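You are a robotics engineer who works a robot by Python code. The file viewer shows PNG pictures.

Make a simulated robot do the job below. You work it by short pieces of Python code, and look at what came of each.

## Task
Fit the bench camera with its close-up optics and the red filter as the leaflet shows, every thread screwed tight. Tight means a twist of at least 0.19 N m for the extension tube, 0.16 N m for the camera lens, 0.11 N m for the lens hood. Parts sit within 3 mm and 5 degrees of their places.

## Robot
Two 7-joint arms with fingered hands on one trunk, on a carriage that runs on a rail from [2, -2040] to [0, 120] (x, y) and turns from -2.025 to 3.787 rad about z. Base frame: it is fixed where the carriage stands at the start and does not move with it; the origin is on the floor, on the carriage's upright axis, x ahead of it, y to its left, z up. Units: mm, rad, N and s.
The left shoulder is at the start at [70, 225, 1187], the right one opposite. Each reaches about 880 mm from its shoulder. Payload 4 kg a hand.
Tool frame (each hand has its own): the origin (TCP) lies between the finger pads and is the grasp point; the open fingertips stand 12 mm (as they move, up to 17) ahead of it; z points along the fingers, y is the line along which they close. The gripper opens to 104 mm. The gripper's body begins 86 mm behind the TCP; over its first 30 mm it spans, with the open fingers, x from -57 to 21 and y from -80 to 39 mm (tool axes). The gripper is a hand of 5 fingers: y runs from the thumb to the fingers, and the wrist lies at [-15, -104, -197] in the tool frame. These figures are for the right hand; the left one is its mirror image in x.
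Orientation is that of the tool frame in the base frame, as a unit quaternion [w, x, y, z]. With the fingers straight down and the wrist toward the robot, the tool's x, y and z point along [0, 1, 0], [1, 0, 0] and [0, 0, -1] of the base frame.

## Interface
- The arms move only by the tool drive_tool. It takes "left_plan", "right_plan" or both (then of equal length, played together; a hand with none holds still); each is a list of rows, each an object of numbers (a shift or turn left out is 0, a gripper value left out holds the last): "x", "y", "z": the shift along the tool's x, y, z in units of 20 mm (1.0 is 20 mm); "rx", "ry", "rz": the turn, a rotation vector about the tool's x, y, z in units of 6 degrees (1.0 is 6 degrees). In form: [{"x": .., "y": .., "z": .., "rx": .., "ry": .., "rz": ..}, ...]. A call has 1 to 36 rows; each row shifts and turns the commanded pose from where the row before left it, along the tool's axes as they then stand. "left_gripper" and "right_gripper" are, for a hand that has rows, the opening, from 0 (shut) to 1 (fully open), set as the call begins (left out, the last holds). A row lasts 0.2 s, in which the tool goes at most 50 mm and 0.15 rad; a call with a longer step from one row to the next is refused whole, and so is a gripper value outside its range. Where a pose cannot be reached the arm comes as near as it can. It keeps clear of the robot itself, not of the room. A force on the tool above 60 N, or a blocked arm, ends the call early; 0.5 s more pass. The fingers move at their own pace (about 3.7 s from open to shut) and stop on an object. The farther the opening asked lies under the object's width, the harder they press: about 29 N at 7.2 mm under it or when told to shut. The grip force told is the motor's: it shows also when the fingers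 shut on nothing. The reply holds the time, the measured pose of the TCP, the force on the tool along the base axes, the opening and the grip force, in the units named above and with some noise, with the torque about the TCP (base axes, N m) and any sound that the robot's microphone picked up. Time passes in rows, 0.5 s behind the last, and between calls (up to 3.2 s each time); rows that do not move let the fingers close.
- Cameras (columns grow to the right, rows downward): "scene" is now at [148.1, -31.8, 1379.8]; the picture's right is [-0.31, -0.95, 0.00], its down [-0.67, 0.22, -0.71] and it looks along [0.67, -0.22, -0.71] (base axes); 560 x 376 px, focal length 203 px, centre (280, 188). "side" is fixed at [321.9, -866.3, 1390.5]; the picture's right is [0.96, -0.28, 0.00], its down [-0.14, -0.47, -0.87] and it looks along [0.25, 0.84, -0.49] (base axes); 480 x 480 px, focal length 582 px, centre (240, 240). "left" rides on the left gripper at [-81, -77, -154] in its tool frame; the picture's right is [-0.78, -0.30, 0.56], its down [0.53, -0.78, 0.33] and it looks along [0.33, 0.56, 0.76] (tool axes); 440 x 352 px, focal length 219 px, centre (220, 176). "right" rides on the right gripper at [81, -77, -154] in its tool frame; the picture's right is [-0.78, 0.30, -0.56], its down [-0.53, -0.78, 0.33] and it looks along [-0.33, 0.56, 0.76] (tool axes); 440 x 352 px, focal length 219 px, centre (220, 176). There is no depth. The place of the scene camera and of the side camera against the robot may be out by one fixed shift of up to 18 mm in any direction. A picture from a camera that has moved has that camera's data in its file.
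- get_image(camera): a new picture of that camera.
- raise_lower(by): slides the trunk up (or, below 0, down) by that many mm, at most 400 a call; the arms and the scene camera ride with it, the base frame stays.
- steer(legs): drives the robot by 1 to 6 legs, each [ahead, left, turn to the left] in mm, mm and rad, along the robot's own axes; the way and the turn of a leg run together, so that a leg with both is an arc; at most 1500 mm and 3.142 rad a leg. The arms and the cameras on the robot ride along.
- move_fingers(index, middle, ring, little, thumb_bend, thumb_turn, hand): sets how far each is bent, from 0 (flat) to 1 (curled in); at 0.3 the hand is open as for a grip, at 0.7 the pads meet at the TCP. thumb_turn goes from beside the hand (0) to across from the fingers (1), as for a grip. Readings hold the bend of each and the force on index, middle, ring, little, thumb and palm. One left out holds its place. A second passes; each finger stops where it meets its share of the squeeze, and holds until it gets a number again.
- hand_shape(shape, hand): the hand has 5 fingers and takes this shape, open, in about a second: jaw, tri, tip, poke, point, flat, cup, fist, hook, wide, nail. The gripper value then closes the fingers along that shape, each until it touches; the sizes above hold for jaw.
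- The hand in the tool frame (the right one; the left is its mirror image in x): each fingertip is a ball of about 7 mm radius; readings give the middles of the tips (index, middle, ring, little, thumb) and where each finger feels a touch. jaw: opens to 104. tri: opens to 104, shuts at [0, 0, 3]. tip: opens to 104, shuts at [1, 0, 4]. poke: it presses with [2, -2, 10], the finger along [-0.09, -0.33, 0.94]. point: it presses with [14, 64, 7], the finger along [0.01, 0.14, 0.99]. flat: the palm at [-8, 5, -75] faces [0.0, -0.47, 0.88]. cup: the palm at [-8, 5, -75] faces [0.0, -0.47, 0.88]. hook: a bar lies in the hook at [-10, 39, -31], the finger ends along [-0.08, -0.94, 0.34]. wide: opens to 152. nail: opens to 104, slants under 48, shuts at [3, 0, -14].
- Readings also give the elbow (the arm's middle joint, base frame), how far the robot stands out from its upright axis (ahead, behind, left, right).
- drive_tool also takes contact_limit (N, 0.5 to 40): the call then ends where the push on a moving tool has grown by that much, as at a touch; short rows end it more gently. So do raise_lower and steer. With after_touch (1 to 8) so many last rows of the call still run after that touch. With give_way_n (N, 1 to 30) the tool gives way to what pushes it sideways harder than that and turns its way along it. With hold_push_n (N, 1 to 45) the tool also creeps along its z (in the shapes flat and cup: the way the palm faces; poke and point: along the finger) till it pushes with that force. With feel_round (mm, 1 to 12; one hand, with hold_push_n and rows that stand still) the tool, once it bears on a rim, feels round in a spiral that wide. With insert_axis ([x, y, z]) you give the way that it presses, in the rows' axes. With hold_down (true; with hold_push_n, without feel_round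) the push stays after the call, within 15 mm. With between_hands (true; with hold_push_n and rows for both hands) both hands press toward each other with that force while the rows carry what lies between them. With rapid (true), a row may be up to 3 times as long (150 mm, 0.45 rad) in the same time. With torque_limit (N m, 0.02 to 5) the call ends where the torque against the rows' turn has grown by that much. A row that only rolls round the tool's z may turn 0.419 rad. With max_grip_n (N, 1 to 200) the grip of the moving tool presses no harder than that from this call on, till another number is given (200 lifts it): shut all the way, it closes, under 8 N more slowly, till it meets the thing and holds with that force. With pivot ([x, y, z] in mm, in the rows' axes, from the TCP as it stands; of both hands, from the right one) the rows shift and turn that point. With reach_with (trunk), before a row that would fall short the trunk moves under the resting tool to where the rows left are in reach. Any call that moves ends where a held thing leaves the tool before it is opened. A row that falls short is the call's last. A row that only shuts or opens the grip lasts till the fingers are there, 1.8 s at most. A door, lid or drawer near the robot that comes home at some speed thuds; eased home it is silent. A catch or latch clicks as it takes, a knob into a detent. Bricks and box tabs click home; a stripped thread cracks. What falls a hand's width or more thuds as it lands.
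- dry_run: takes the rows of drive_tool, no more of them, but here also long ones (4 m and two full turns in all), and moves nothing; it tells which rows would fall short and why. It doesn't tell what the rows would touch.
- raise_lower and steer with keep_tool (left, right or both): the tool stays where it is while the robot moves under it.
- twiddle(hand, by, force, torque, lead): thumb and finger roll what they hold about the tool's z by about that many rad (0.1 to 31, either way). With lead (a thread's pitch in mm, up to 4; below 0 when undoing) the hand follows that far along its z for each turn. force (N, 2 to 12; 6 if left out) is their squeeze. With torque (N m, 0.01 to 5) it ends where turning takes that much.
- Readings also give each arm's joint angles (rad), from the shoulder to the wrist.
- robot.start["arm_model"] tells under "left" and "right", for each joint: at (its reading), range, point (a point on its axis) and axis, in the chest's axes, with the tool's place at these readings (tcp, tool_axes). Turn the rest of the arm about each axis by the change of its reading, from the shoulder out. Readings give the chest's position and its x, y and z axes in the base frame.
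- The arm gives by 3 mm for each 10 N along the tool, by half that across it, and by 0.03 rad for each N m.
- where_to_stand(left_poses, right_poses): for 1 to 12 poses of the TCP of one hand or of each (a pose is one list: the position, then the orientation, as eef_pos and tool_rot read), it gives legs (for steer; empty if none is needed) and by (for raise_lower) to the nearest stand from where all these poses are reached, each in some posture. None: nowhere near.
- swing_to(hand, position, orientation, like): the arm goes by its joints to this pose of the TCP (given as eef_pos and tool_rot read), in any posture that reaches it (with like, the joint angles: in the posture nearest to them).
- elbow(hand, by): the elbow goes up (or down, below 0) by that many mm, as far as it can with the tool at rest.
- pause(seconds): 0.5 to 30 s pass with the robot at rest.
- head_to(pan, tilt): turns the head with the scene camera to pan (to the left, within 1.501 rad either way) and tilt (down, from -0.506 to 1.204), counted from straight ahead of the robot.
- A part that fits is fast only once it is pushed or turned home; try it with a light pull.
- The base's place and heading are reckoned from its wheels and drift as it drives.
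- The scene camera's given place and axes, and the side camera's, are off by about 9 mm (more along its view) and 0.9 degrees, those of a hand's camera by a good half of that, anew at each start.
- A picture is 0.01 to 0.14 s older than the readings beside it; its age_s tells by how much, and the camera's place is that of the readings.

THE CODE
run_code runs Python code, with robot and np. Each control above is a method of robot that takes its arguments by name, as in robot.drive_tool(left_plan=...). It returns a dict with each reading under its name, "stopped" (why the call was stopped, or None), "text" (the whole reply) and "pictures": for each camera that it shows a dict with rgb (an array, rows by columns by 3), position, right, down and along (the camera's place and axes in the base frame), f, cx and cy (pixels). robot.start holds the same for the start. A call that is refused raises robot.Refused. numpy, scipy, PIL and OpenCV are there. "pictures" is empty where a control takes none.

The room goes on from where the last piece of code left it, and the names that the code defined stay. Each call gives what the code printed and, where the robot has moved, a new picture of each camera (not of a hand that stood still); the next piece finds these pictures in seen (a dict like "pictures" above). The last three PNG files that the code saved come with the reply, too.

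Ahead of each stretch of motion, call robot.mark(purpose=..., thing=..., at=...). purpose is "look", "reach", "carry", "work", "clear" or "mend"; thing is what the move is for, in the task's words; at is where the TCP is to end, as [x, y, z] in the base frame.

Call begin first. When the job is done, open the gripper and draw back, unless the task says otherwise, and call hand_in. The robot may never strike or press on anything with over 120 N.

Request:
begin()

```text
The code runs in /workdir/runs/start0.
clock: 0.0
left_eef_pos: [623.9, 48.1, 1186.4]
left_tool_rot: [0.0, 0.707, 0.707, 0.0]
left_contact_force: [1.0, 0.1, 0.2]
left_torque: [-0.01, -0.02, -0.03]
left_opening: 103.5
left_grasp_force: 0.0
left_shape: jaw
left_bend: [0.3, 0.3, 0.3, 0.3, 0.3, 0.97]
left_finger forces: [0.1, 0.0, 0.0, 0.1, 0.0, 0.0]
left_fingertips: [[-5.5, 57.4, 2.9], [10.6, 58.5, 4.3], [28.5, 60.8, -0.5], [42.5, 57.4, -19.0], [0.5, -59.3, 2.5]]
left_joint angles: [1.581, 0.272, -0.967, 1.475, 0.899, -1.845, 0.915]
left_elbow: [400.4, 300.9, 1202.7]
right_eef_pos: [438.3, -403.5, 1215.7]
right_tool_rot: [0.0, 0.707, 0.707, 0.0]
right_contact_force: [-0.8, -0.4, 0.2]
right_torque: [0.04, 0.01, 0.0]
right_opening: 103.6
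right_grasp_force: 0.2
right_shape: jaw
right_bend: [0.3, 0.3, 0.3, 0.3, 0.3, 0.97]
right_finger forces: [0.1, 0.0, 0.1, 0.0, 0.0, 0.1]
right_fingertips: [[6.7, 58.3, 2.8], [-10.4, 59.3, 3.8], [-28.5, 58.5, 0.2], [-42.7, 56.6, -18.8], [0.8, -58.9, 2.7]]
right_joint angles: [0.185, 1.843, 0.367, 1.972, -1.386, 1.379, -2.648]
right_elbow: [71.7, -552.8, 1287.1]
trunk travel left (down, up): [-682.0, 258.0]
robot x, y, heading: [-0.1, -0.2, -0.003]
stands out: [699.0, 228.0, 378.0, 2260.0]
chest position: [-0.6, -0.2, 1186.7]
chest axes: [[1.0, 0.0, 0.0], [0.0, 1.0, 0.0], [0.0, 0.0, 1.0]]
head pan, tilt: [-0.312, 0.785]
at 0 s; pictures: scene, right, left, side
```

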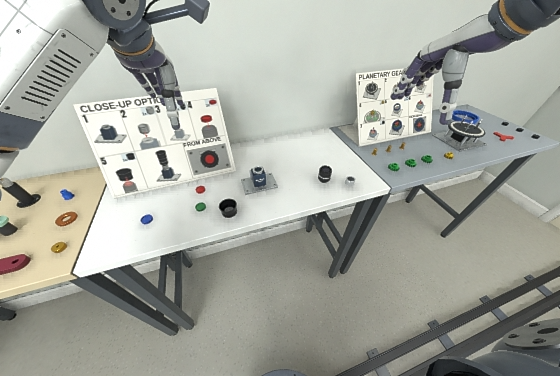

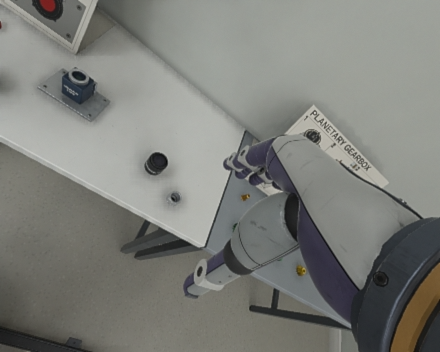

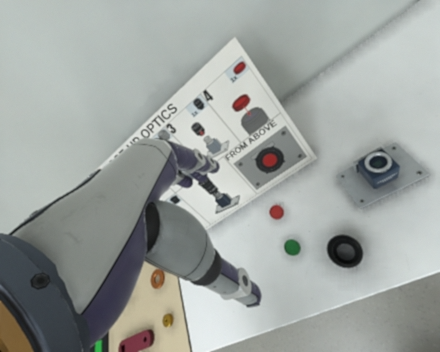

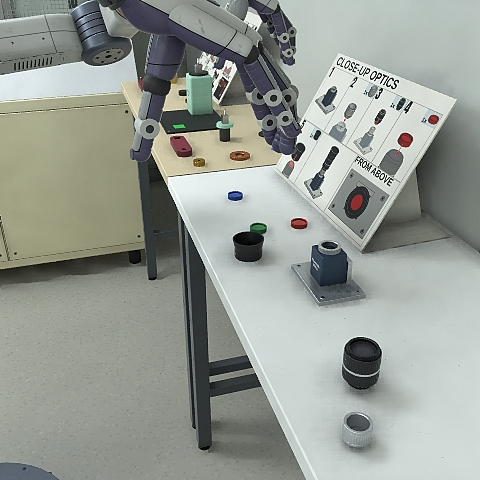

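```python
from PIL import Image
import os
print(os.getcwd())
print(robot.start.keys())
P=robot.start['pictures']
for k,v in P.items():
    print(k,{a:(b if a!='rgb' else b.shape) for a,b in v.items()})
def crop(pic,box,scale,name):
    im=Image.fromarray(pic['rgb'] if isinstance(pic,dict) else pic).crop(box)
    im=im.resize((int(im.width*scale),int(im.height*scale)),Image.LANCZOS); im.save(name)
crop(P['scene'],(60,80,250,230),6,'a.png')
crop(P['side'],(260,40,470,260),5,'b.png')
crop(P['left'],(100,20,330,260),5,'c.png')
print(robot.start['arm_model'])
```

```text
/workdir/runs/start0
dict_keys(['stopped', 'text', 'clock', 'left_eef_pos', 'left_tool_rot', 'left_contact_force', 'left_torque', 'left_opening', 'left_grasp_force', 'left_shape', 'left_bend', 'left_finger forces', 'left_fingertips', 'left_joint angles', 'left_elbow', 'right_eef_pos', 'right_tool_rot', 'right_contact_force', 'right_torque', 'right_opening', 'right_grasp_force', 'right_shape', 'right_bend', 'right_finger forces', 'right_fingertips', 'right_joint angles', 'right_elbow', 'trunk travel left (down, up)', 'robot x, y, heading', 'stands out', 'chest position', 'chest axes', 'head pan, tilt', 'pictures', 'arm_model'])
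scene {'position': array([ 148.1,  -31.8, 1379.8]), 'right': array([-0.3082, -0.9513,  0.    ]), 'down': array([-0.6723,  0.2178, -0.7075]), 'along': array([ 0.6731, -0.218 , -0.7067]), 'f': 203.1, 'cx': 280.0, 'cy': 188.0, 'age_s': 0.024, 'rgb': (376, 560, 3)}
right {'position': array([ 360.2, -320.8, 1371.9]), 'right': array([ 0.2972, -0.7767,  0.5554]), 'down': array([-0.7761, -0.5353, -0.3333]), 'along': array([ 0.5562, -0.332 , -0.7618]), 'f': 218.8, 'cx': 220.0, 'cy': 176.0, 'age_s': 0.051, 'rgb': (352, 440, 3)}
left {'position': array([ 545.3,  -33.8, 1339.8]), 'right': array([-0.2959, -0.7761, -0.5568]), 'down': array([-0.7777,  0.5342, -0.3313]), 'along': array([ 0.5547,  0.335 , -0.7617]), 'f': 218.8, 'cx': 220.0, 'cy': 176.0, 'age_s': 0.039, 'rgb': (352, 440, 3)}
side {'position': array([ 321.9, -866.3, 1390.5]), 'right': array([ 0.9589, -0.2839,  0.    ]), 'down': array([-0.1379, -0.4658, -0.8741]), 'along': array([ 0.2481,  0.8381, -0.4858]), 'f': 581.5, 'cx': 240.0, 'cy': 240.0, 'age_s': 0.057, 'rgb': (480, 480, 3)}
{'left': {'at': [1.58214, 0.27262, -0.96639, 1.47445, 0.89867, -1.84411, 0.91473], 'range': [[-1.15192, 2.96706], [-0.40143, 2.56563], [-2.56563, 2.56563], [0.03491, 2.51327], [-2.86234, 2.86234], [-2.00713, 2.00713], [-3.00197, 3.00197]], 'point': [[70.0, 155.0, 0.0], [70.0, 225.0, 0.0], [168.2, 252.5, 1.1], [401.7, 300.7, 15.1], [451.9, 229.5, 72.5], [518.6, 63.4, 196.4], [551.7, 63.4, 152.4]], 'axis': [[0.0, -1.0, 0.0], [-0.0113, 0.0, 0.9999], [-0.963, -0.2693, -0.0109], [0.1623, -0.5473, -0.8211], [-0.3067, 0.7629, -0.5691], [-0.6329, -0.6101, -0.4767], [-0.6017, 0.0001, 0.7987]], 'slides': [False, False, False, False, False, False, False], 'tcp': [623.0, 48.4, -0.9], 'tool_axes': [[0.0, 1.0, -0.0001], [1.0, 0.0, -0.0001], [-0.0001, -0.0001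, -1.0]]}, 'right': {'at': [0.18553, 1.84254, 0.36634, 1.97275, -1.38597, 1.37811, -2.64854], 'range': [[-1.15192, 2.96706], [-0.40143, 2.56563], [-2.56563, 2.56563], [0.03491, 2.51327], [-2.86234, 2.86234], [-2.00713, 2.00713], [-3.00197, 3.00197]], 'point': [[70.0, -155.0, 0.0], [70.0, -225.0, 0.0], [64.9, -323.3, 26.9], [70.2, -550.6, 99.9], [158.4, -519.9, 146.4], [333.7, -418.7, 226.4], [366.8, -418.7, 182.4]], 'axis': [[0.0, -1.0, 0.0], [-0.9828, 0.0, -0.1845], [-0.0495, -0.9633, 0.2637], [-0.518, 0.2505, 0.8178], [0.8052, 0.4653, 0.3675], [-0.3788, 0.8805, -0.285], [0.602, 0.0005, -0.7985]], 'slides': [False, False, False, False, False, False, False], 'tcp': [438.1, -403.6, 29.1], 'tool_axes': [[-0.0009, 1.0, 0.0], [1.0, 0.0009, 0.0002], [0.0002, 0.0, -1.0]]}}
at 0 s; pictures: a.png, b.png, c.png
```

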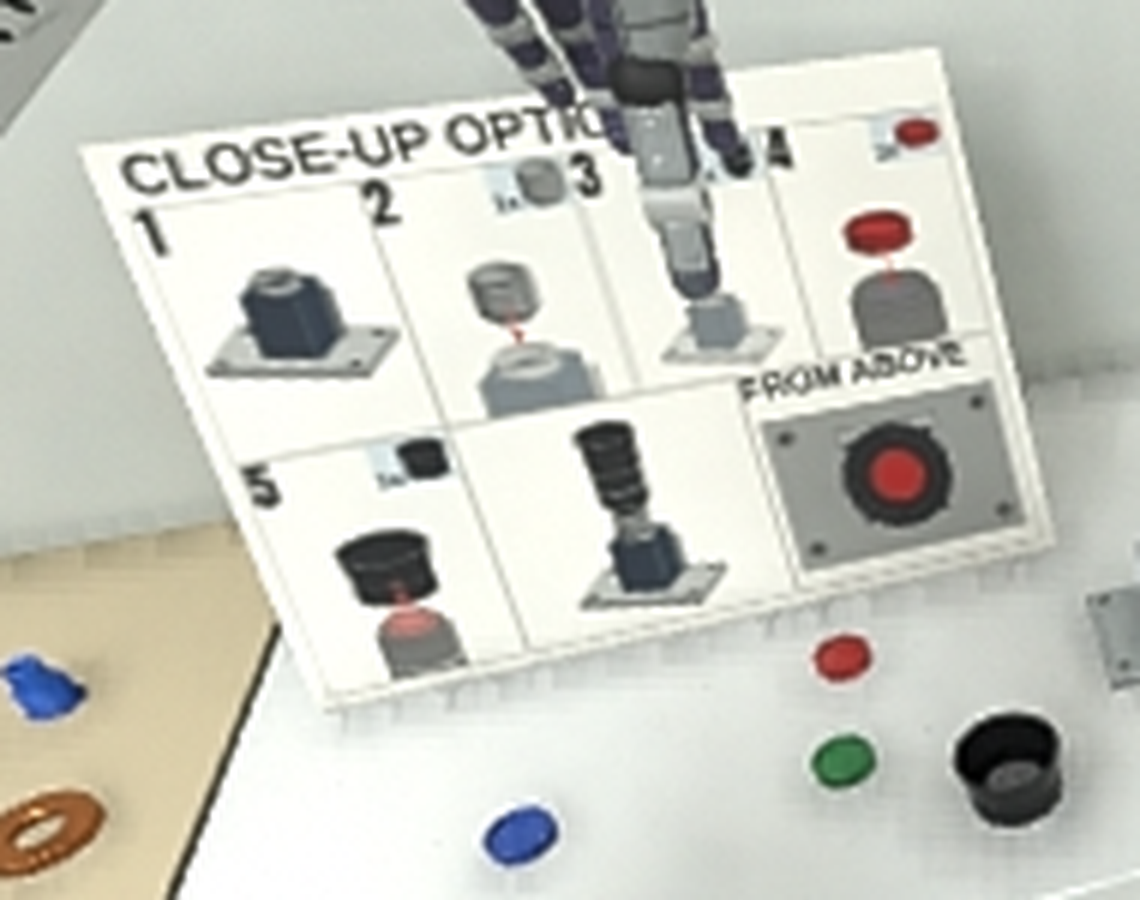

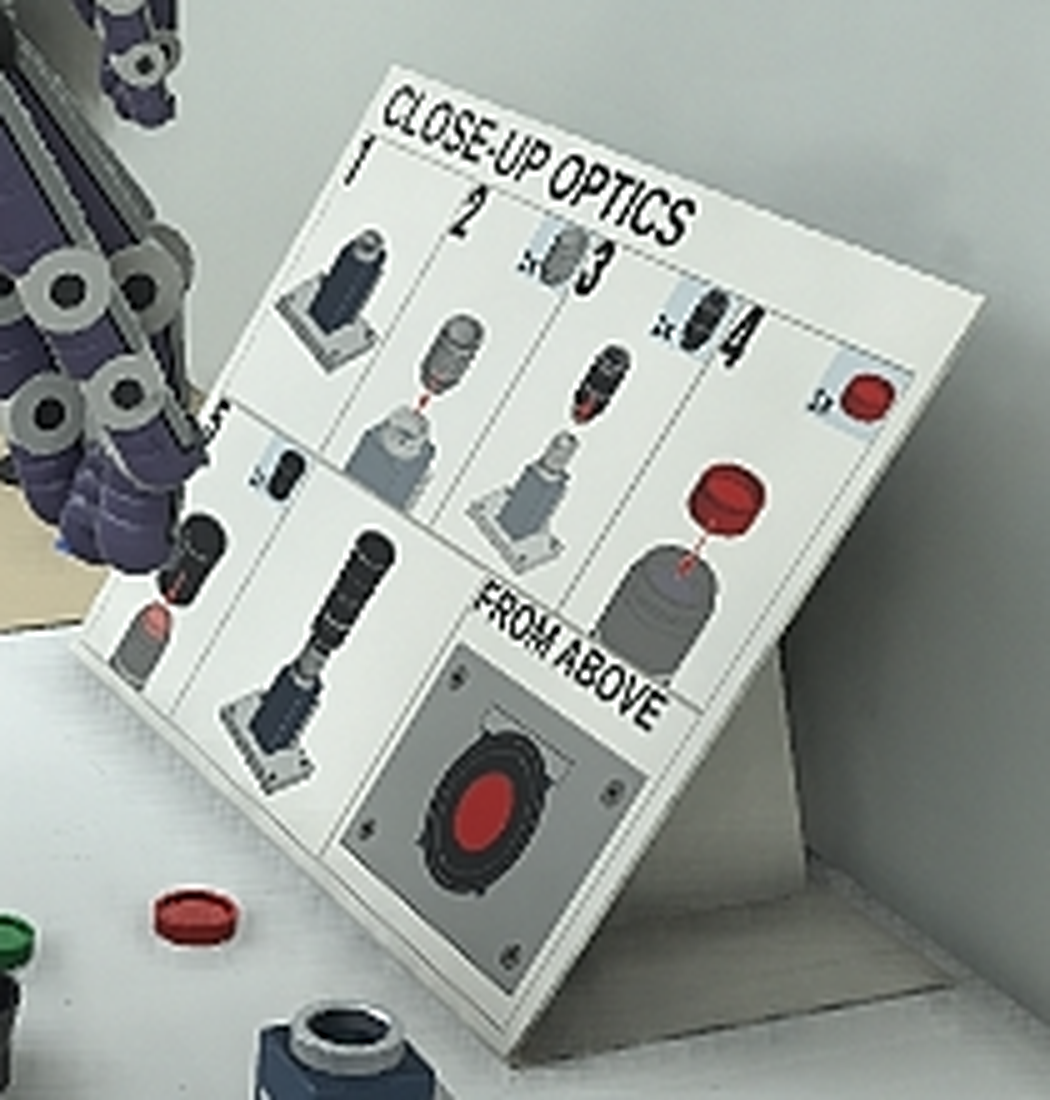

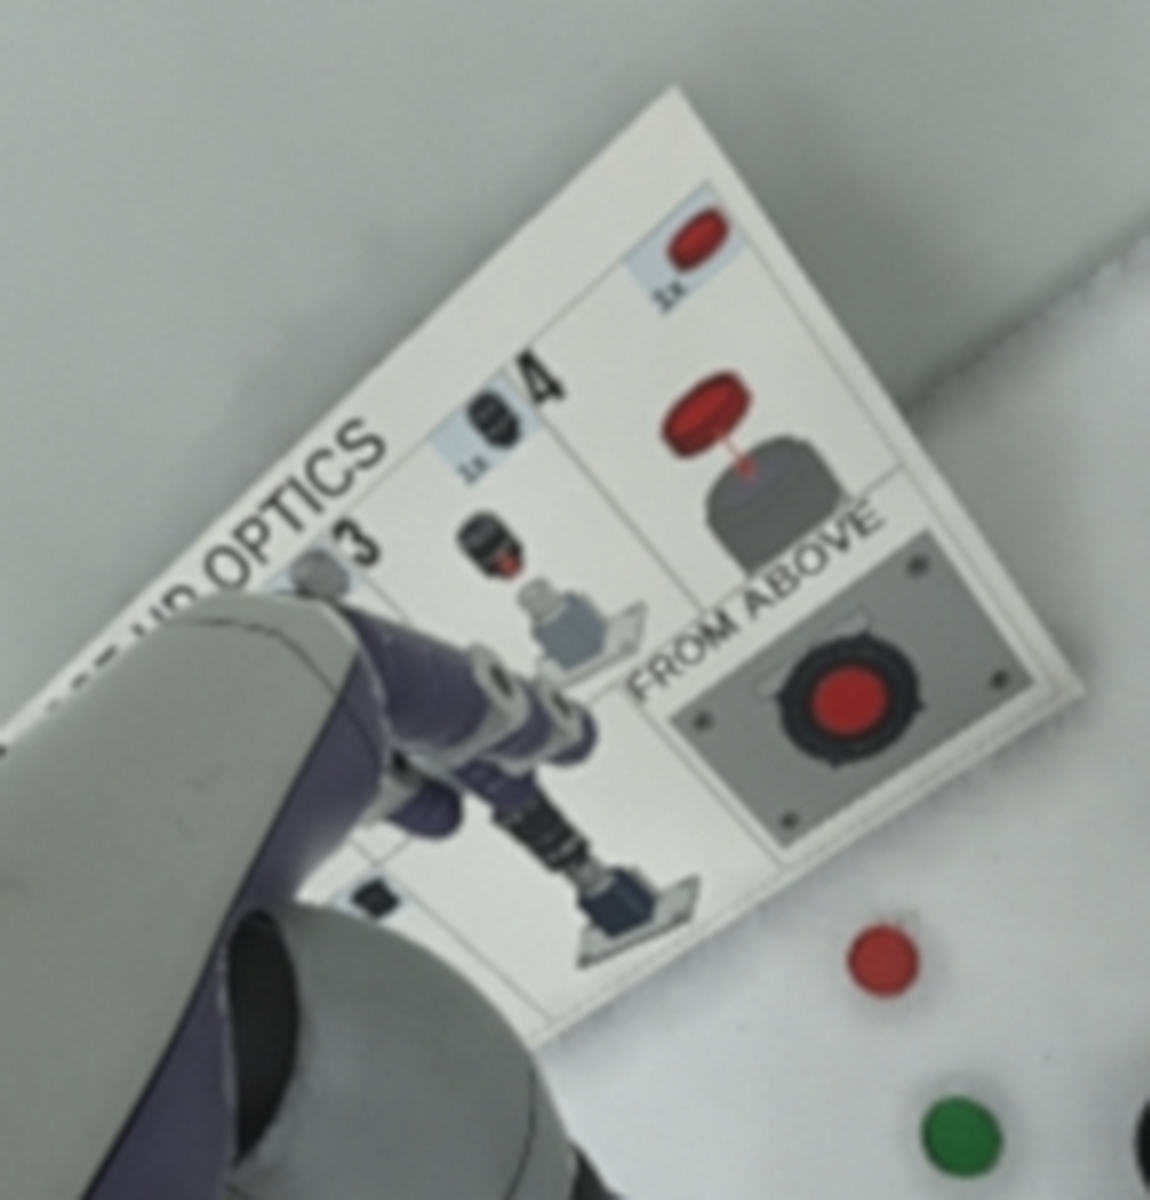

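```python
r=robot.get_image(camera='side'); print(r.keys()); 
def grab(cam,n=8):
    ims=[];ps=[]
    for i in range(n):
        r=robot.get_image(camera=cam)
        p=r['pictures'][cam]
        ims.append(p['rgb'].astype(float)); ps.append(p)
    p=dict(p); p['rgb']=np.clip(np.mean(ims,0)+.5,0,255).astype(np.uint8); p['f32']=np.mean(ims,0)
    for k in ('position','right','down','along'):
        p[k]=np.mean([q[k] for q in ps],0)
    return p
S0={c:grab(c) for c in ('scene','side','left','right')}
print(r.get('clock'), r['text'])
crop(S0['side'],(310,320,410,460),8,'a.png')
crop(S0['side'],(210,180,380,320),7,'b.png')
crop(S0['left'],(250,120,440,290),6,'c.png')
```

```text
dict_keys(['stopped', 'text', 'taken', 'pictures'])
None taken
at 0 s; pictures: a.png, b.png, c.png
```

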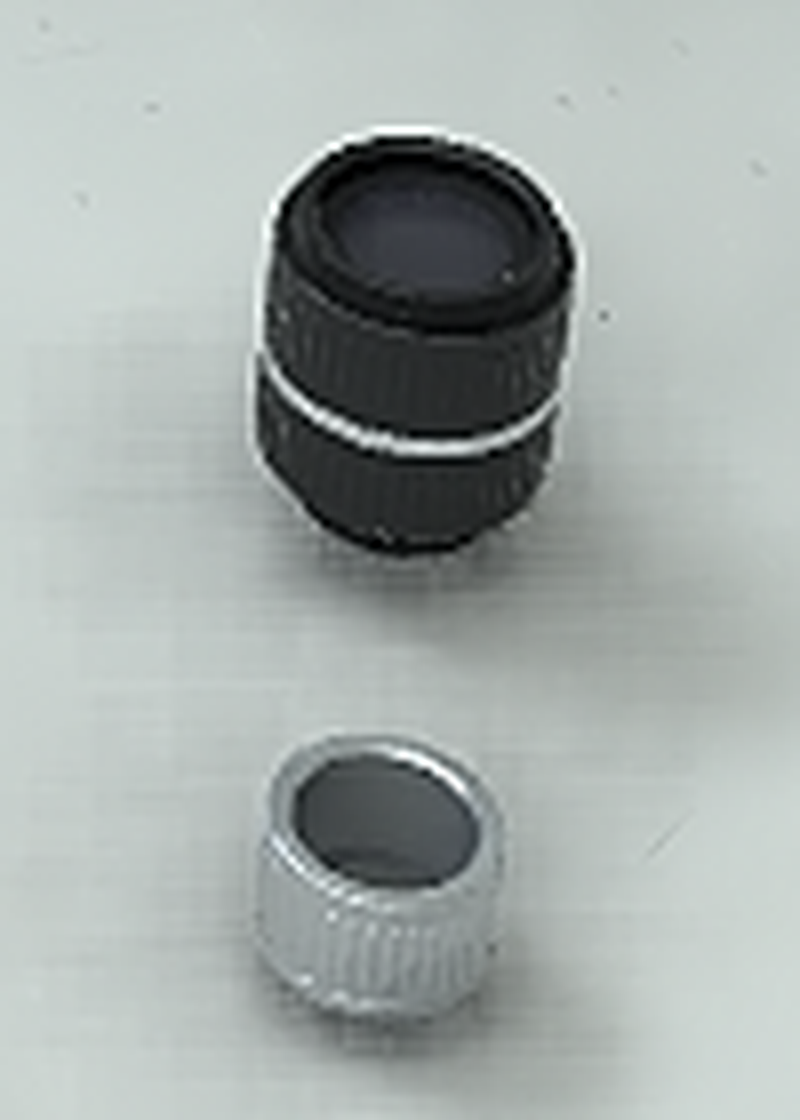

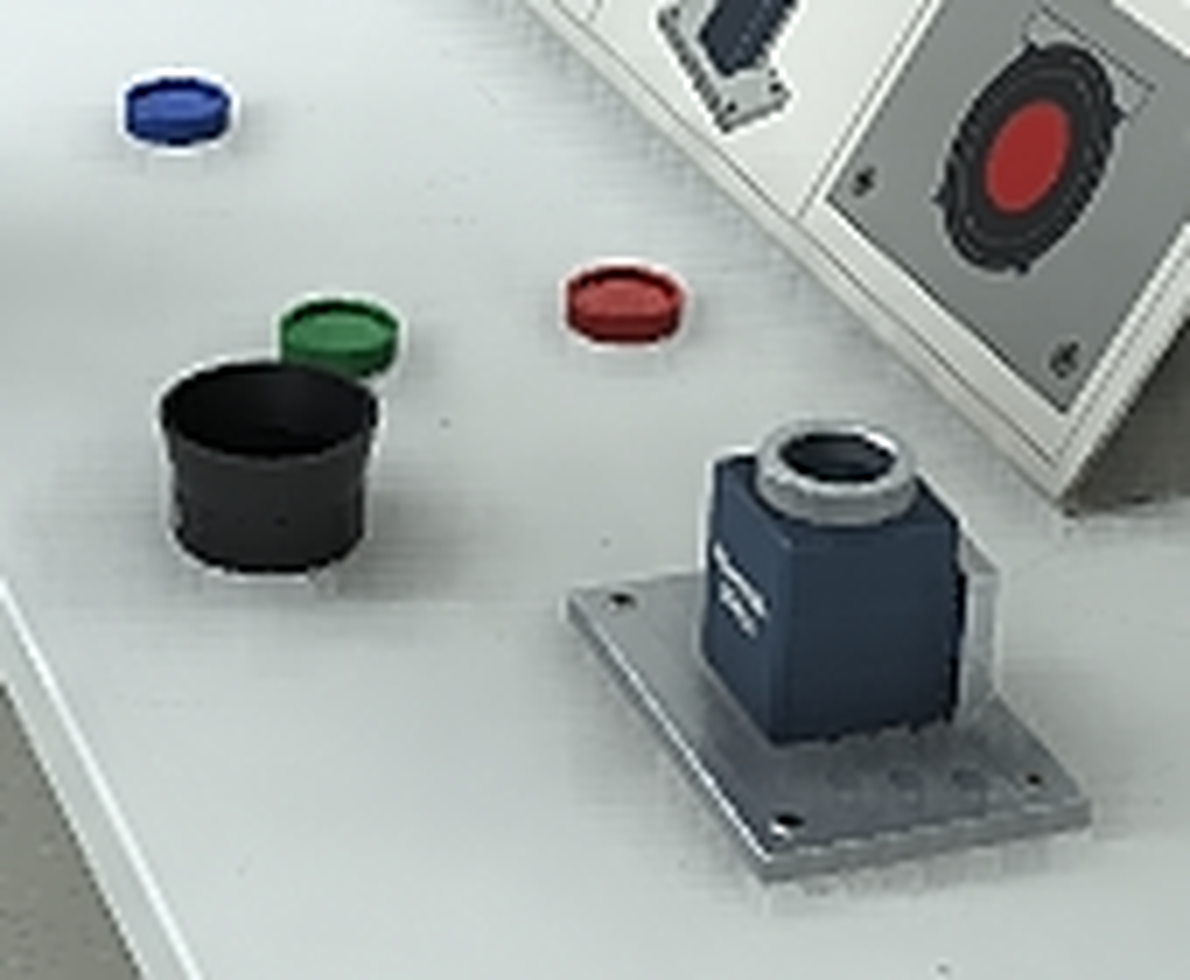

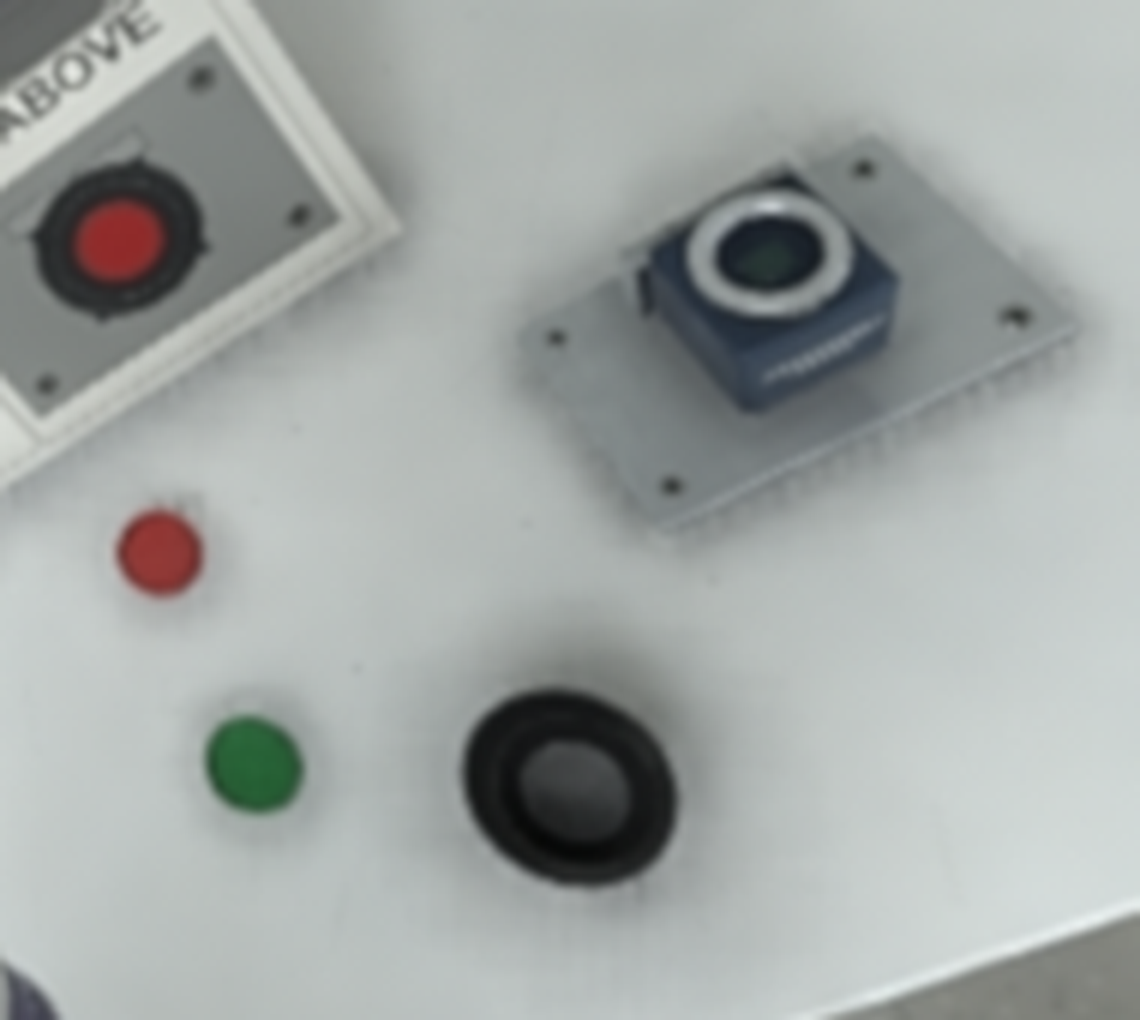

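```python
crop(S0['right'],(20,50,220,230),6,'a.png')
crop(S0['scene'],(180,150,380,230),7,'b.png')
```

```text
at 0 s; pictures: a.png, b.png
```

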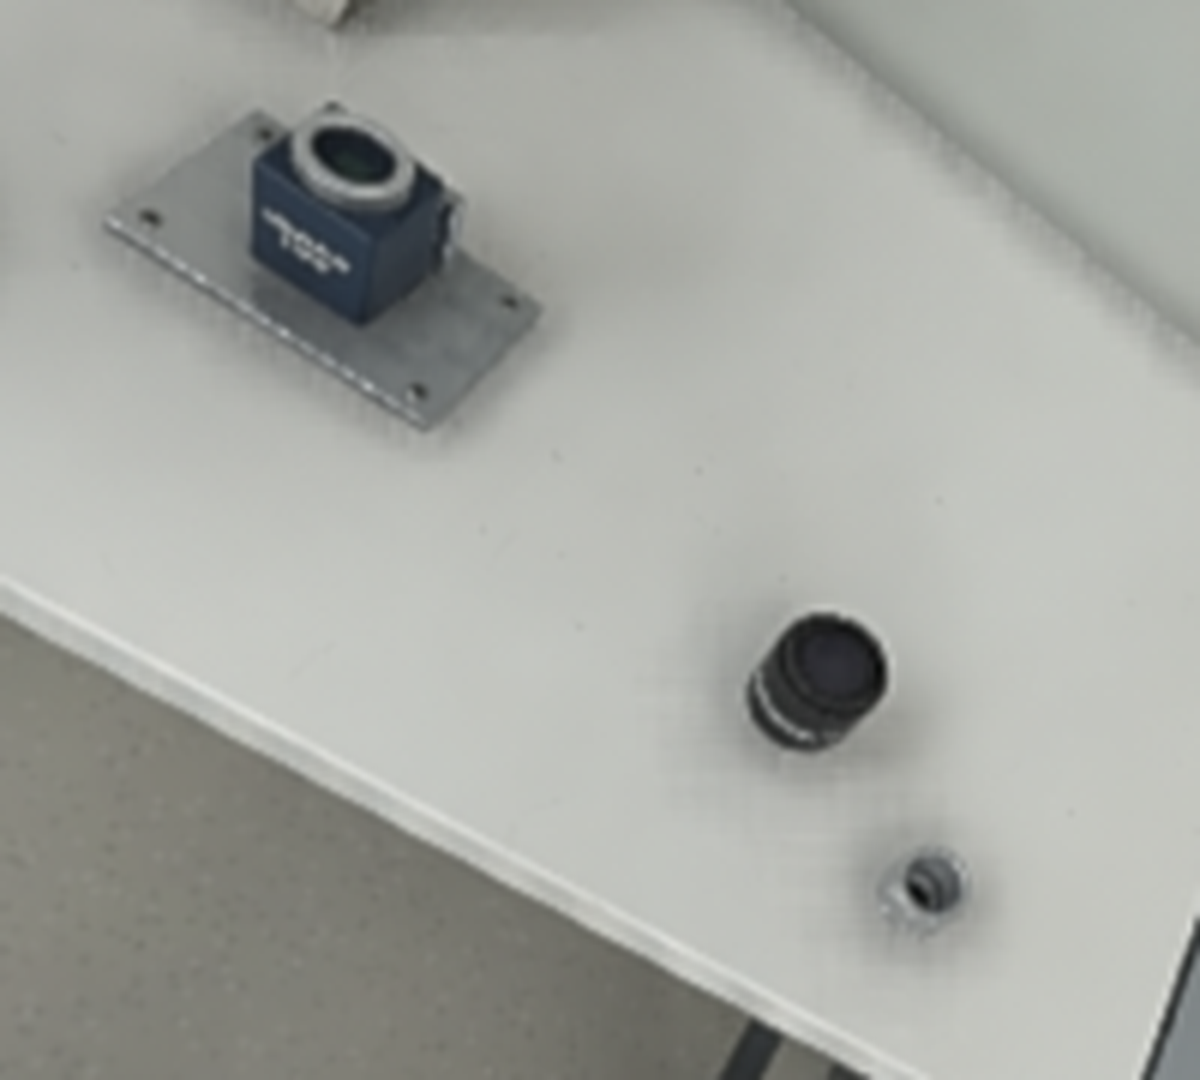

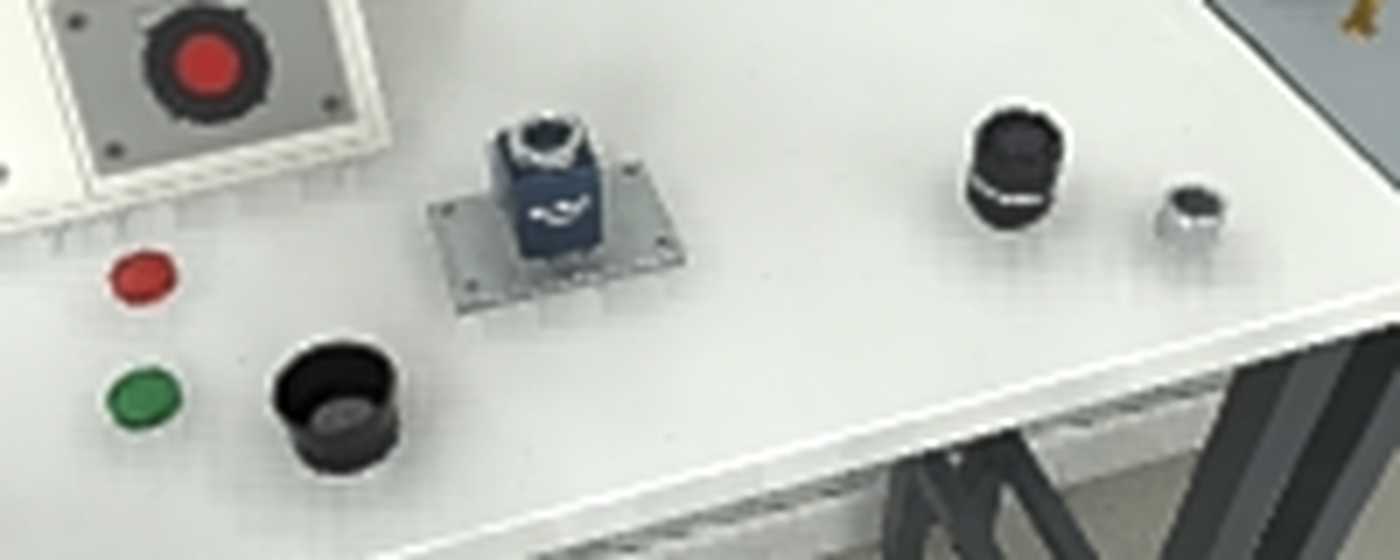

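```python
from scipy.spatial.transform import Rotation as Rot
from scipy.optimize import least_squares
def cv(o,s,d): return {k:(o[0]+v[0]/s,o[1]+v[1]/s) for k,v in d.items()}
obs={'side':{**cv((210,180),7,dict(mount=(836,458),FL=(622,600),FR=(788,822),BR=(1034,779),red=(624,292),green=(339,325),hood=(269,410))),**cv((310,320),8,dict(lens=(428,225),tube=(386,820)))},
'left':cv((250,120),6,dict(mount=(769,253),BL=(556,338),FL=(672,486),FR=(1017,317),BR=(864,168),red=(160,553),green=(254,764),hood=(570,787))),
'right':cv((20,50),6,dict(mount=(354,155),FL=(150,217),BL=(264,133),FR=(418,391),BR=(510,301),lens=(836,661),tube=(933,884))),
'scene':cv((180,150),7,dict(mount=(547,135),BL=(447,209),FL=(471,286),FR=(663,243),BR=(631,169),red=(143,274),green=(144,395),hood=(335,385),lens=(1019,137),tube=(1195,202)))}
def camM(p):
    M=np.array([p['right'],p['down'],p['along']]); U,_,Vt=np.linalg.svd(M); return U@Vt
def corr(p,d):
    # d: 3 shift, 3 rot in camera axes
    M=camM(p); q=dict(p); q['position']=p['position']+M.T@d[:3]
    M2=Rot.from_rotvec(d[3:]).as_matrix().T@M
    q['right'],q['down'],q['along']=M2; return q
def proj(p,X):
    X=np.asarray(X,float); c=(X-p['position'])@camM(p).T
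    return np.stack([p['cx']+p['f']*c[...,0]/c[...,2],p['cy']+p['f']*c[...,1]/c[...,2]],-1)
def ray(p,uv):
    d=camM(p).T@np.array([(uv[0]-p['cx'])/p['f'],(uv[1]-p['cy'])/p['f'],1]); return d/np.linalg.norm(d)
def onz(p,uv,z):
    d=ray(p,uv); return p['position']+d*(z-p['position'][2])/d[2]
names=sorted({k for o in obs.values() for k in o}); cams=list(obs)
def res(x):
    D=x[:24].reshape(4,6); X=x[24:].reshape(-1,3); r=[]
    for i,c in enumerate(cams):
        q=corr(S0[c],D[i])
        for k,uv in obs[c].items(): r+=list((proj(q,X[names.index(k)])-uv)/0.3)
        s=(8,.009) if c in('scene','side') else (3,.005)
        r+=list(D[i,:3]/s[0])+list(D[i,3:]/s[1])
    zs=[X[names.index(k),2] for k in('FL','FR','BL','BR')]
    r+=list((np.array(zs)-np.mean(zs))/.2); r.append((X[names.index('red'),2]-X[names.index('green'),2])/.2)
    return np.array(r)
x0=np.r_[np.zeros(24),np.tile([600,-150,850],len(names))]
s=least_squares(res,x0,x_scale='jac'); print(s.cost)
D=s.x[:24].reshape(4,6);X=dict(zip(names,s.x[24:].reshape(-1,3)))
np.set_printoptions(precision=3,suppress=True,linewidth=150)
print(cams);print(D)
for k in X: print(k,X[k])
C0={c:corr(S0[c],D[i]) for i,c in enumerate(cams)}
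for c in cams: print(c,{k:np.round(proj(C0[c],X[k])-uv,2).tolist() for k,uv in obs[c].items()})
```

```text
6.261897435030143
['side', 'left', 'right', 'scene']
[[-0.366  6.185  2.746  0.001  0.001  0.006]
 [-1.154 -1.737 -0.972  0.001 -0.003 -0.001]
 [-0.899  1.104 -0.779 -0.     0.    -0.004]
 [-1.445  1.52   5.893 -0.001  0.004  0.001]]
BL [721.369 -77.89  860.456]
BR [ 721.58  -178.798  860.461]
FL [661.161 -78.145 860.448]
FR [ 660.85  -178.471  860.483]
green [640.787  82.425 858.826]
hood [592.943  -5.091 886.244]
lens [ 632.8   -361.002  909.381]
mount [ 690.593 -128.978  922.833]
red [723.754  78.502 858.808]
tube [ 586.925 -444.302  877.957]
side {'mount': [0.17, 0.01], 'FL': [0.14, -0.14], 'FR': [-0.03, 0.03], 'BR': [-0.07, -0.07], 'red': [-0.14, -0.01], 'green': [-0.0, 0.16], 'hood': [0.01, -0.08], 'lens': [-0.1, 0.14], 'tube': [0.02, -0.04]}
left {'mount': [0.1, -0.0], 'BL': [-0.0, 0.11], 'FL': [0.03, 0.11], 'FR': [-0.04, -0.12], 'BR': [-0.02, -0.03], 'red': [-0.08, -0.07], 'green': [-0.06, 0.06], 'hood': [0.03, -0.07]}
right {'mount': [-0.2, 0.01], 'FL': [-0.02, 0.06], 'BL': [0.08, -0.14], 'FR': [-0.02, 0.14], 'BR': [0.18, 0.06], 'lens': [-0.06, -0.11], 'tube': [0.06, -0.01]}
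scene {'mount': [-0.06, -0.01], 'BL': [0.14, 0.02], 'FL': [0.07, 0.03], 'FR': [-0.13, 0.1], 'BR': [-0.12, 0.17], 'red': [0.13, -0.15], 'green': [-0.03, -0.13], 'hood': [0.0, 0.2], 'lens': [-0.03, -0.4], 'tube': [0.03, 0.19]}
at 0 s; pictures: none, as the robot has not moved
```

```python
from PIL import ImageDraw
def circ(c,r,z,n=72):
    a=np.linspace(0,2*np.pi,n); return np.c_[c[0]+r*np.cos(a),c[1]+r*np.sin(a),np.full(n,z)]
def overlay(p,box,s,curves,name=None,gamma=1.0,pts=()):
    rgb=(255*(p['rgb']/255.)**gamma).astype(np.uint8)
    im=Image.fromarray(rgb).crop(box); im=im.resize((int(im.width*s),int(im.height*s)),Image.BICUBIC)
    d=ImageDraw.Draw(im); cols=['red','lime','cyan','yellow','magenta','orange']
    for i,c in enumerate(curves):
        uv=(proj(p,c)-box[:2])*s
        for u in uv: d.ellipse([u[0]-1,u[1]-1,u[0]+1,u[1]+1],fill=cols[i%6])
    for q in pts:
        u=(proj(p,q)-box[:2])*s; d.line([u[0]-6,u[1],u[0]+6,u[1]],fill='red'); d.line([u[0],u[1]-6,u[0],u[1]+6],fill='red')
    if name: im.save(name)
    return im
t=X['tube'];l=X['lens'];h=X['hood'];m=X['mount'];rd=X['red']
cur=[circ(t,15.5,t[2]),circ(t,12.5,t[2]),circ(t,16,t[2]-20),circ(t,12.5,852),circ(l,20,l[2]),circ(l,16.5,l[2]),circ(l,23,l[2]-8),circ(l,23,l[2]-29),circ(l,23,l[2]-46),circ(l,12.5,852)]
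overlay(C0['side'],(330,330,395,460),10,cur,'a.png',.6)
cur=[circ(h,27,h[2]),circ(h,24,852),circ(rd,16,rd[2]),circ(rd,16,852),circ(m,18,m[2]),circ(m,12.7,m[2]),circ(m,18,m[2]-6)]
overlay(C0['side'],(225,210,355,275),11,cur,'b.png',.6)
overlay(C0['left'],(260,140,410,275),8,cur+[circ(h,14,h[2]-25)],'c.png',.6)
```

```text
at 0 s; pictures: a.png, b.png, c.png
```

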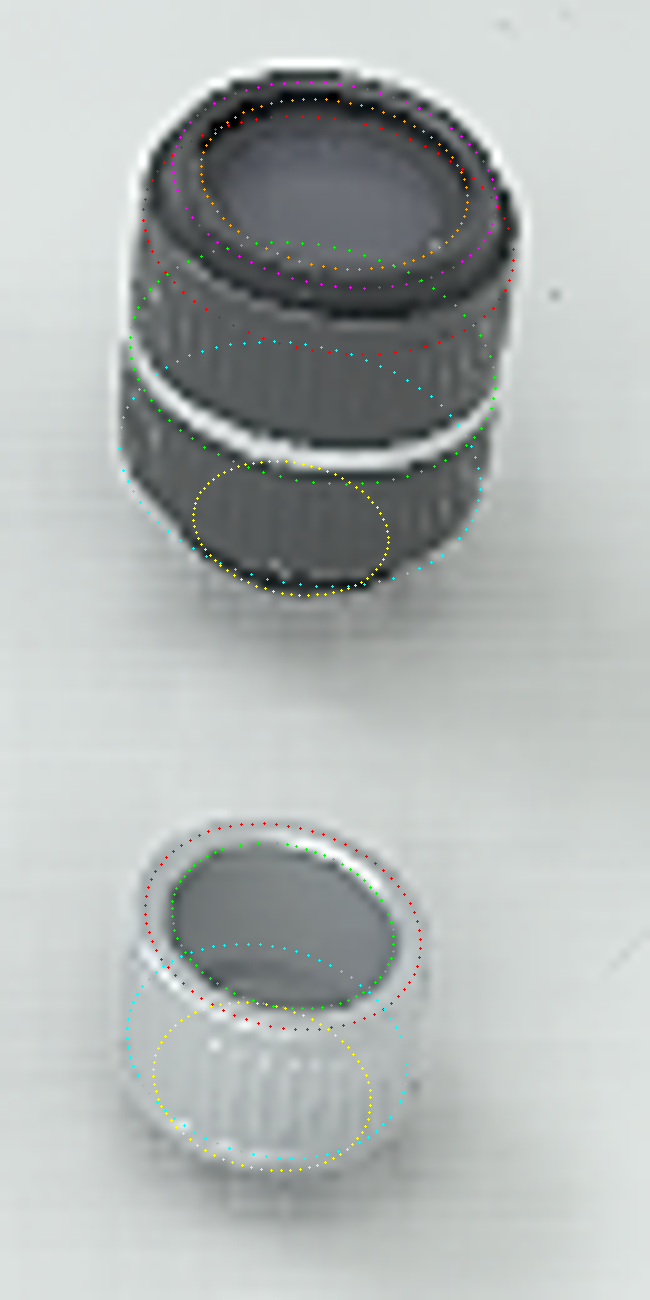

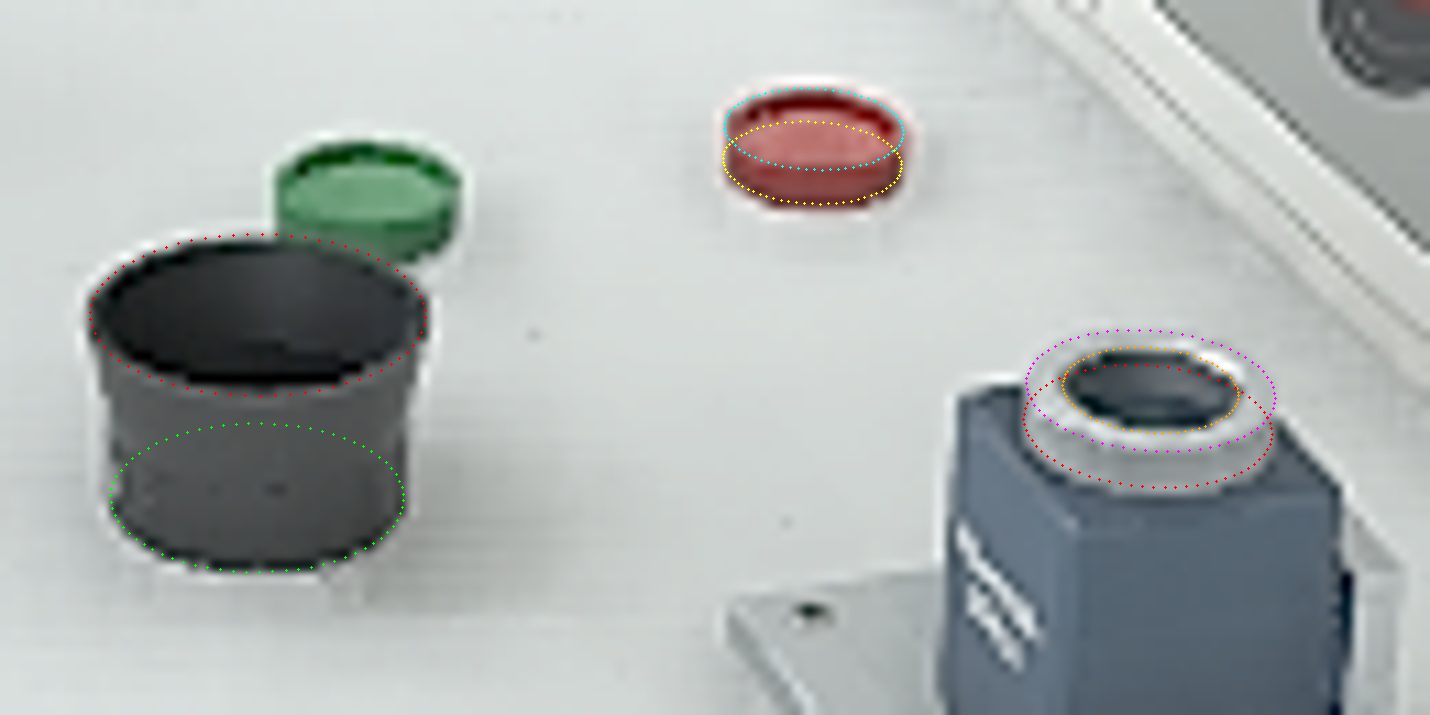

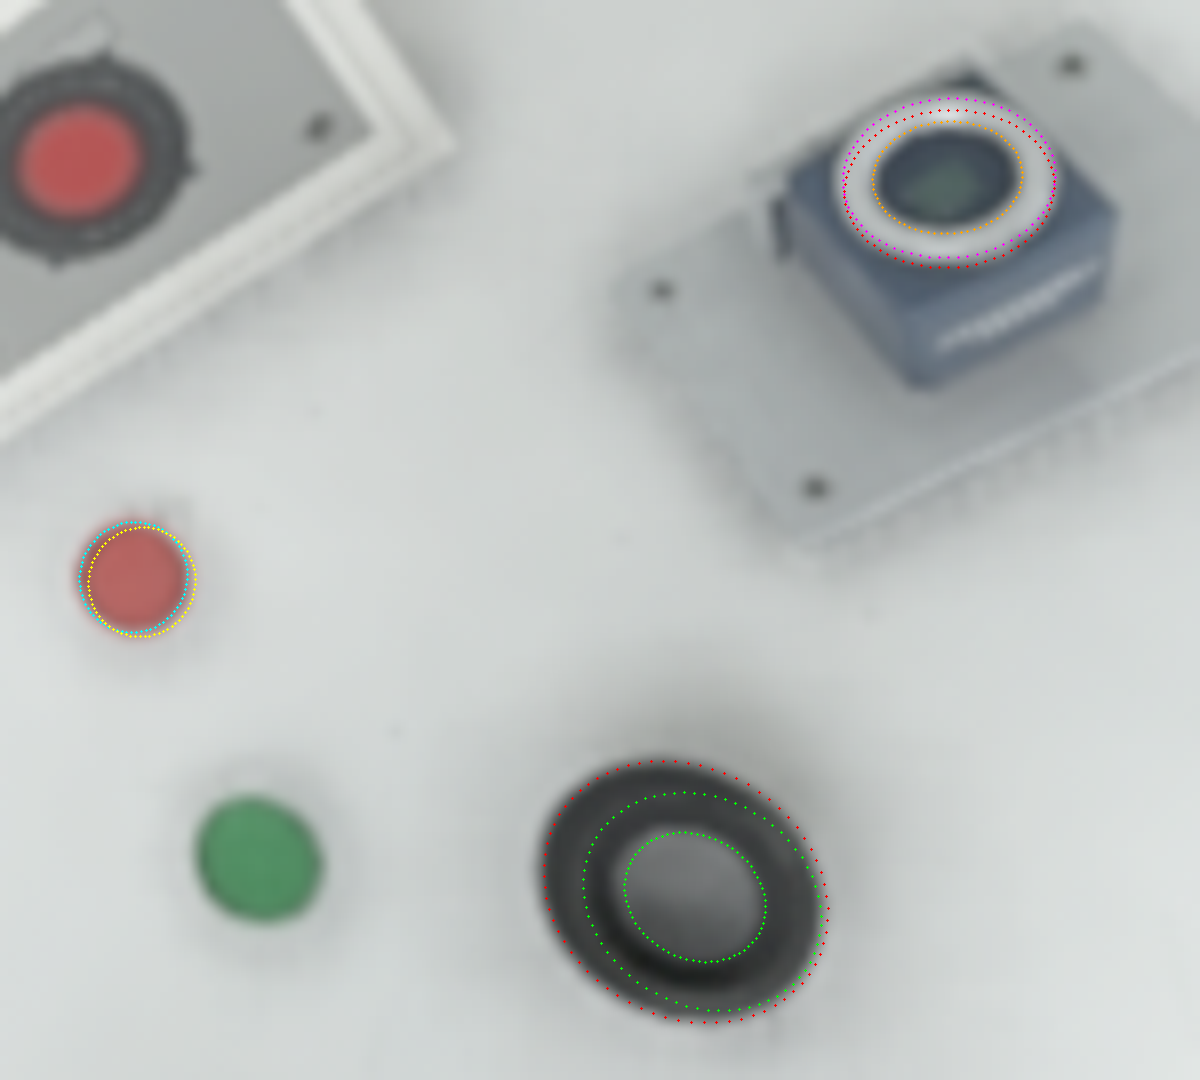

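```python
for i in range(4):
    p=robot.get_image(camera='right')['pictures']['right']; print(p['position'],p['right'],p['along'],p['age_s'])
print('leaflet corners',onz(C0['side'],(210+1068/7,180+513/7),851),onz(C0['scene'],(60+328/6,80+708/6),851))
def tri(pairs):
    A=np.zeros((3,3));b=np.zeros(3)
    for p,uv in pairs:
        d=ray(p,uv);M=np.eye(3)-np.outer(d,d);A+=M;b+=M@p['position']
    return np.linalg.solve(A,b)
print('top right',tri([(C0['side'],(260+985/5,40+298/5)),(C0['scene'],(60+940/6,80+48/6)),(C0['left'],(100+677/5,20+86/5))]))
print('wall',onz(C0['right'],(20+1000/6,50+180/6),851),'edge',onz(C0['right'],(20+400/6,50+795/6),851))
def q2R(q): return Rot.from_quat([q[1],q[2],q[3],q[0]]).as_matrix()
def R2q(R): q=Rot.from_matrix(R).as_quat(); return [q[3],q[0],q[1],q[2]]
Rd=np.array([[0,1,0],[1,0,0],[0,0,-1.]])
def Ry(yaw): return Rot.from_euler('z',yaw,degrees=True).as_matrix()@Rd   # yaw CCW from above
def rows_from(poses):
    out=[]
    for (p0,R0),(p1,R1) in zip(poses[:-1],poses[1:]):
        d=R0.T@(np.array(p1)-p0)/20; w=Rot.from_matrix(R0.T@R1).as_rotvec()/np.radians(6)
        out.append(dict(zip(('x','y','z','rx','ry','rz'),map(float,np.r_[d,w]))))
    return out
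st=robot.start
def cur(h): return np.array(st[h+'_eef_pos'],float),q2R(st[h+'_tool_rot'])
for sign in (1,-1):
    poses=[cur('right'),(np.array([587,-444,870.]),Ry(0)),(np.array([690,-129,935.]),Ry(0))]+[(np.array([690,-129,935.]),Ry(sign*a)) for a in range(15,181,15)]
    r=robot.dry_run(right_plan=rows_from(poses)); print(sign,r['text'])
for sign in (1,-1):
    poses=[cur('left'),(np.array([593,-5,870.]),Ry(0)),(np.array([690,-129,1010.]),Ry(0))]+[(np.array([690,-129,1010.]),Ry(sign*a)) for a in range(15,181,15)]
    r=robot.dry_run(left_plan=rows_from(poses)); print(sign,r['text'])
print(r.keys())
```

```text
[ 360.2 -320.8 1371.9] [ 0.297 -0.777  0.555] [ 0.556 -0.332 -0.762] 0.051
[ 360.2 -320.8 1371.9] [ 0.297 -0.777  0.555] [ 0.556 -0.332 -0.762] 0.051
[ 360.2 -320.8 1371.9] [ 0.297 -0.777  0.555] [ 0.556 -0.332 -0.762] 0.051
[ 360.2 -320.8 1371.9] [ 0.297 -0.777  0.555] [ 0.556 -0.332 -0.762] 0.051
leaflet corners [793.141 -58.098 851.   ] [778.952 365.063 851.   ]
top right [ 938.084  -55.213 1117.97 ]
wall [ 989.804 -304.393  851.   ] edge [ 522.735 -262.545  851.   ]
1 right hand would fall short: row 2, 3, 4, 5, 6, 7, 8, 9, 10, 11, 12, 13, 14 (row 2: joint 1, 2 at its end (1 is at the shoulder); short by 95.0 mm and 0.0 rad; no clear posture reaches the last pose from here; with reach_with the robot looks for a place from which the rows are in reach)
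right fingertips at the last pose, as now bent (base frame): [[632.0, -135.0, 933.0], [631.0, -118.0, 932.0], [631.0, -101.0, 936.0], [633.0, -86.0, 955.0], [749.0, -129.0, 934.0]]
-1 right hand would fall short: row 2, 3, 4, 5, 6, 7, 8, 9, 10, 11, 12, 13, 14 (row 2: joint 1, 2 at its end (1 is at the shoulder); short by 95.0 mm and 0.0 rad; no clear posture reaches the last pose from here; with reach_with the robot looks for a place from which the rows are in reach)
right fingertips at the last pose, as now bent (base frame): [[632.0, -135.0, 933.0], [631.0, -118.0, 932.0], [631.0, -101.0, 936.0], [633.0, -86.0, 955.0], [749.0, -129.0, 934.0]]
1 left hand would fall short: row 4, 5, 6, 7, 8, 9, 10, 11, 12, 13, 14 (row 4: the arm would meet the robot's body; short by 0.0 mm and 0.07 rad; no clear posture reaches the last pose from here; with reach_with the robot looks for a place from which the rows are in reach)
left fingertips at the last pose, as now bent (base frame): [[631.0, -123.0, 1007.0], [630.0, -140.0, 1006.0], [629.0, -157.0, 1010.0], [632.0, -172.0, 1029.0], [748.0, -129.0, 1008.0]]
-1 left hand would fall short: row 8, 9, 10, 11, 12, 13, 14 (row 8: the arm is stretched; short by 1.0 mm and 0.209 rad; no clear posture reaches the last pose from here; with reach_with the robot looks for a place from which the rows are in reach)
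left fingertips at the last pose, as now bent (base frame): [[631.0, -123.0, 1007.0], [630.0, -140.0, 1006.0], [629.0, -157.0, 1010.0], [632.0, -172.0, 1029.0], [748.0, -129.0, 1008.0]]
dict_keys(['stopped', 'text', 'left hand would fall short', 'left fingertips at the last pose, as now bent (base frame)', 'pictures'])
at 0 s; pictures: scene, side
```

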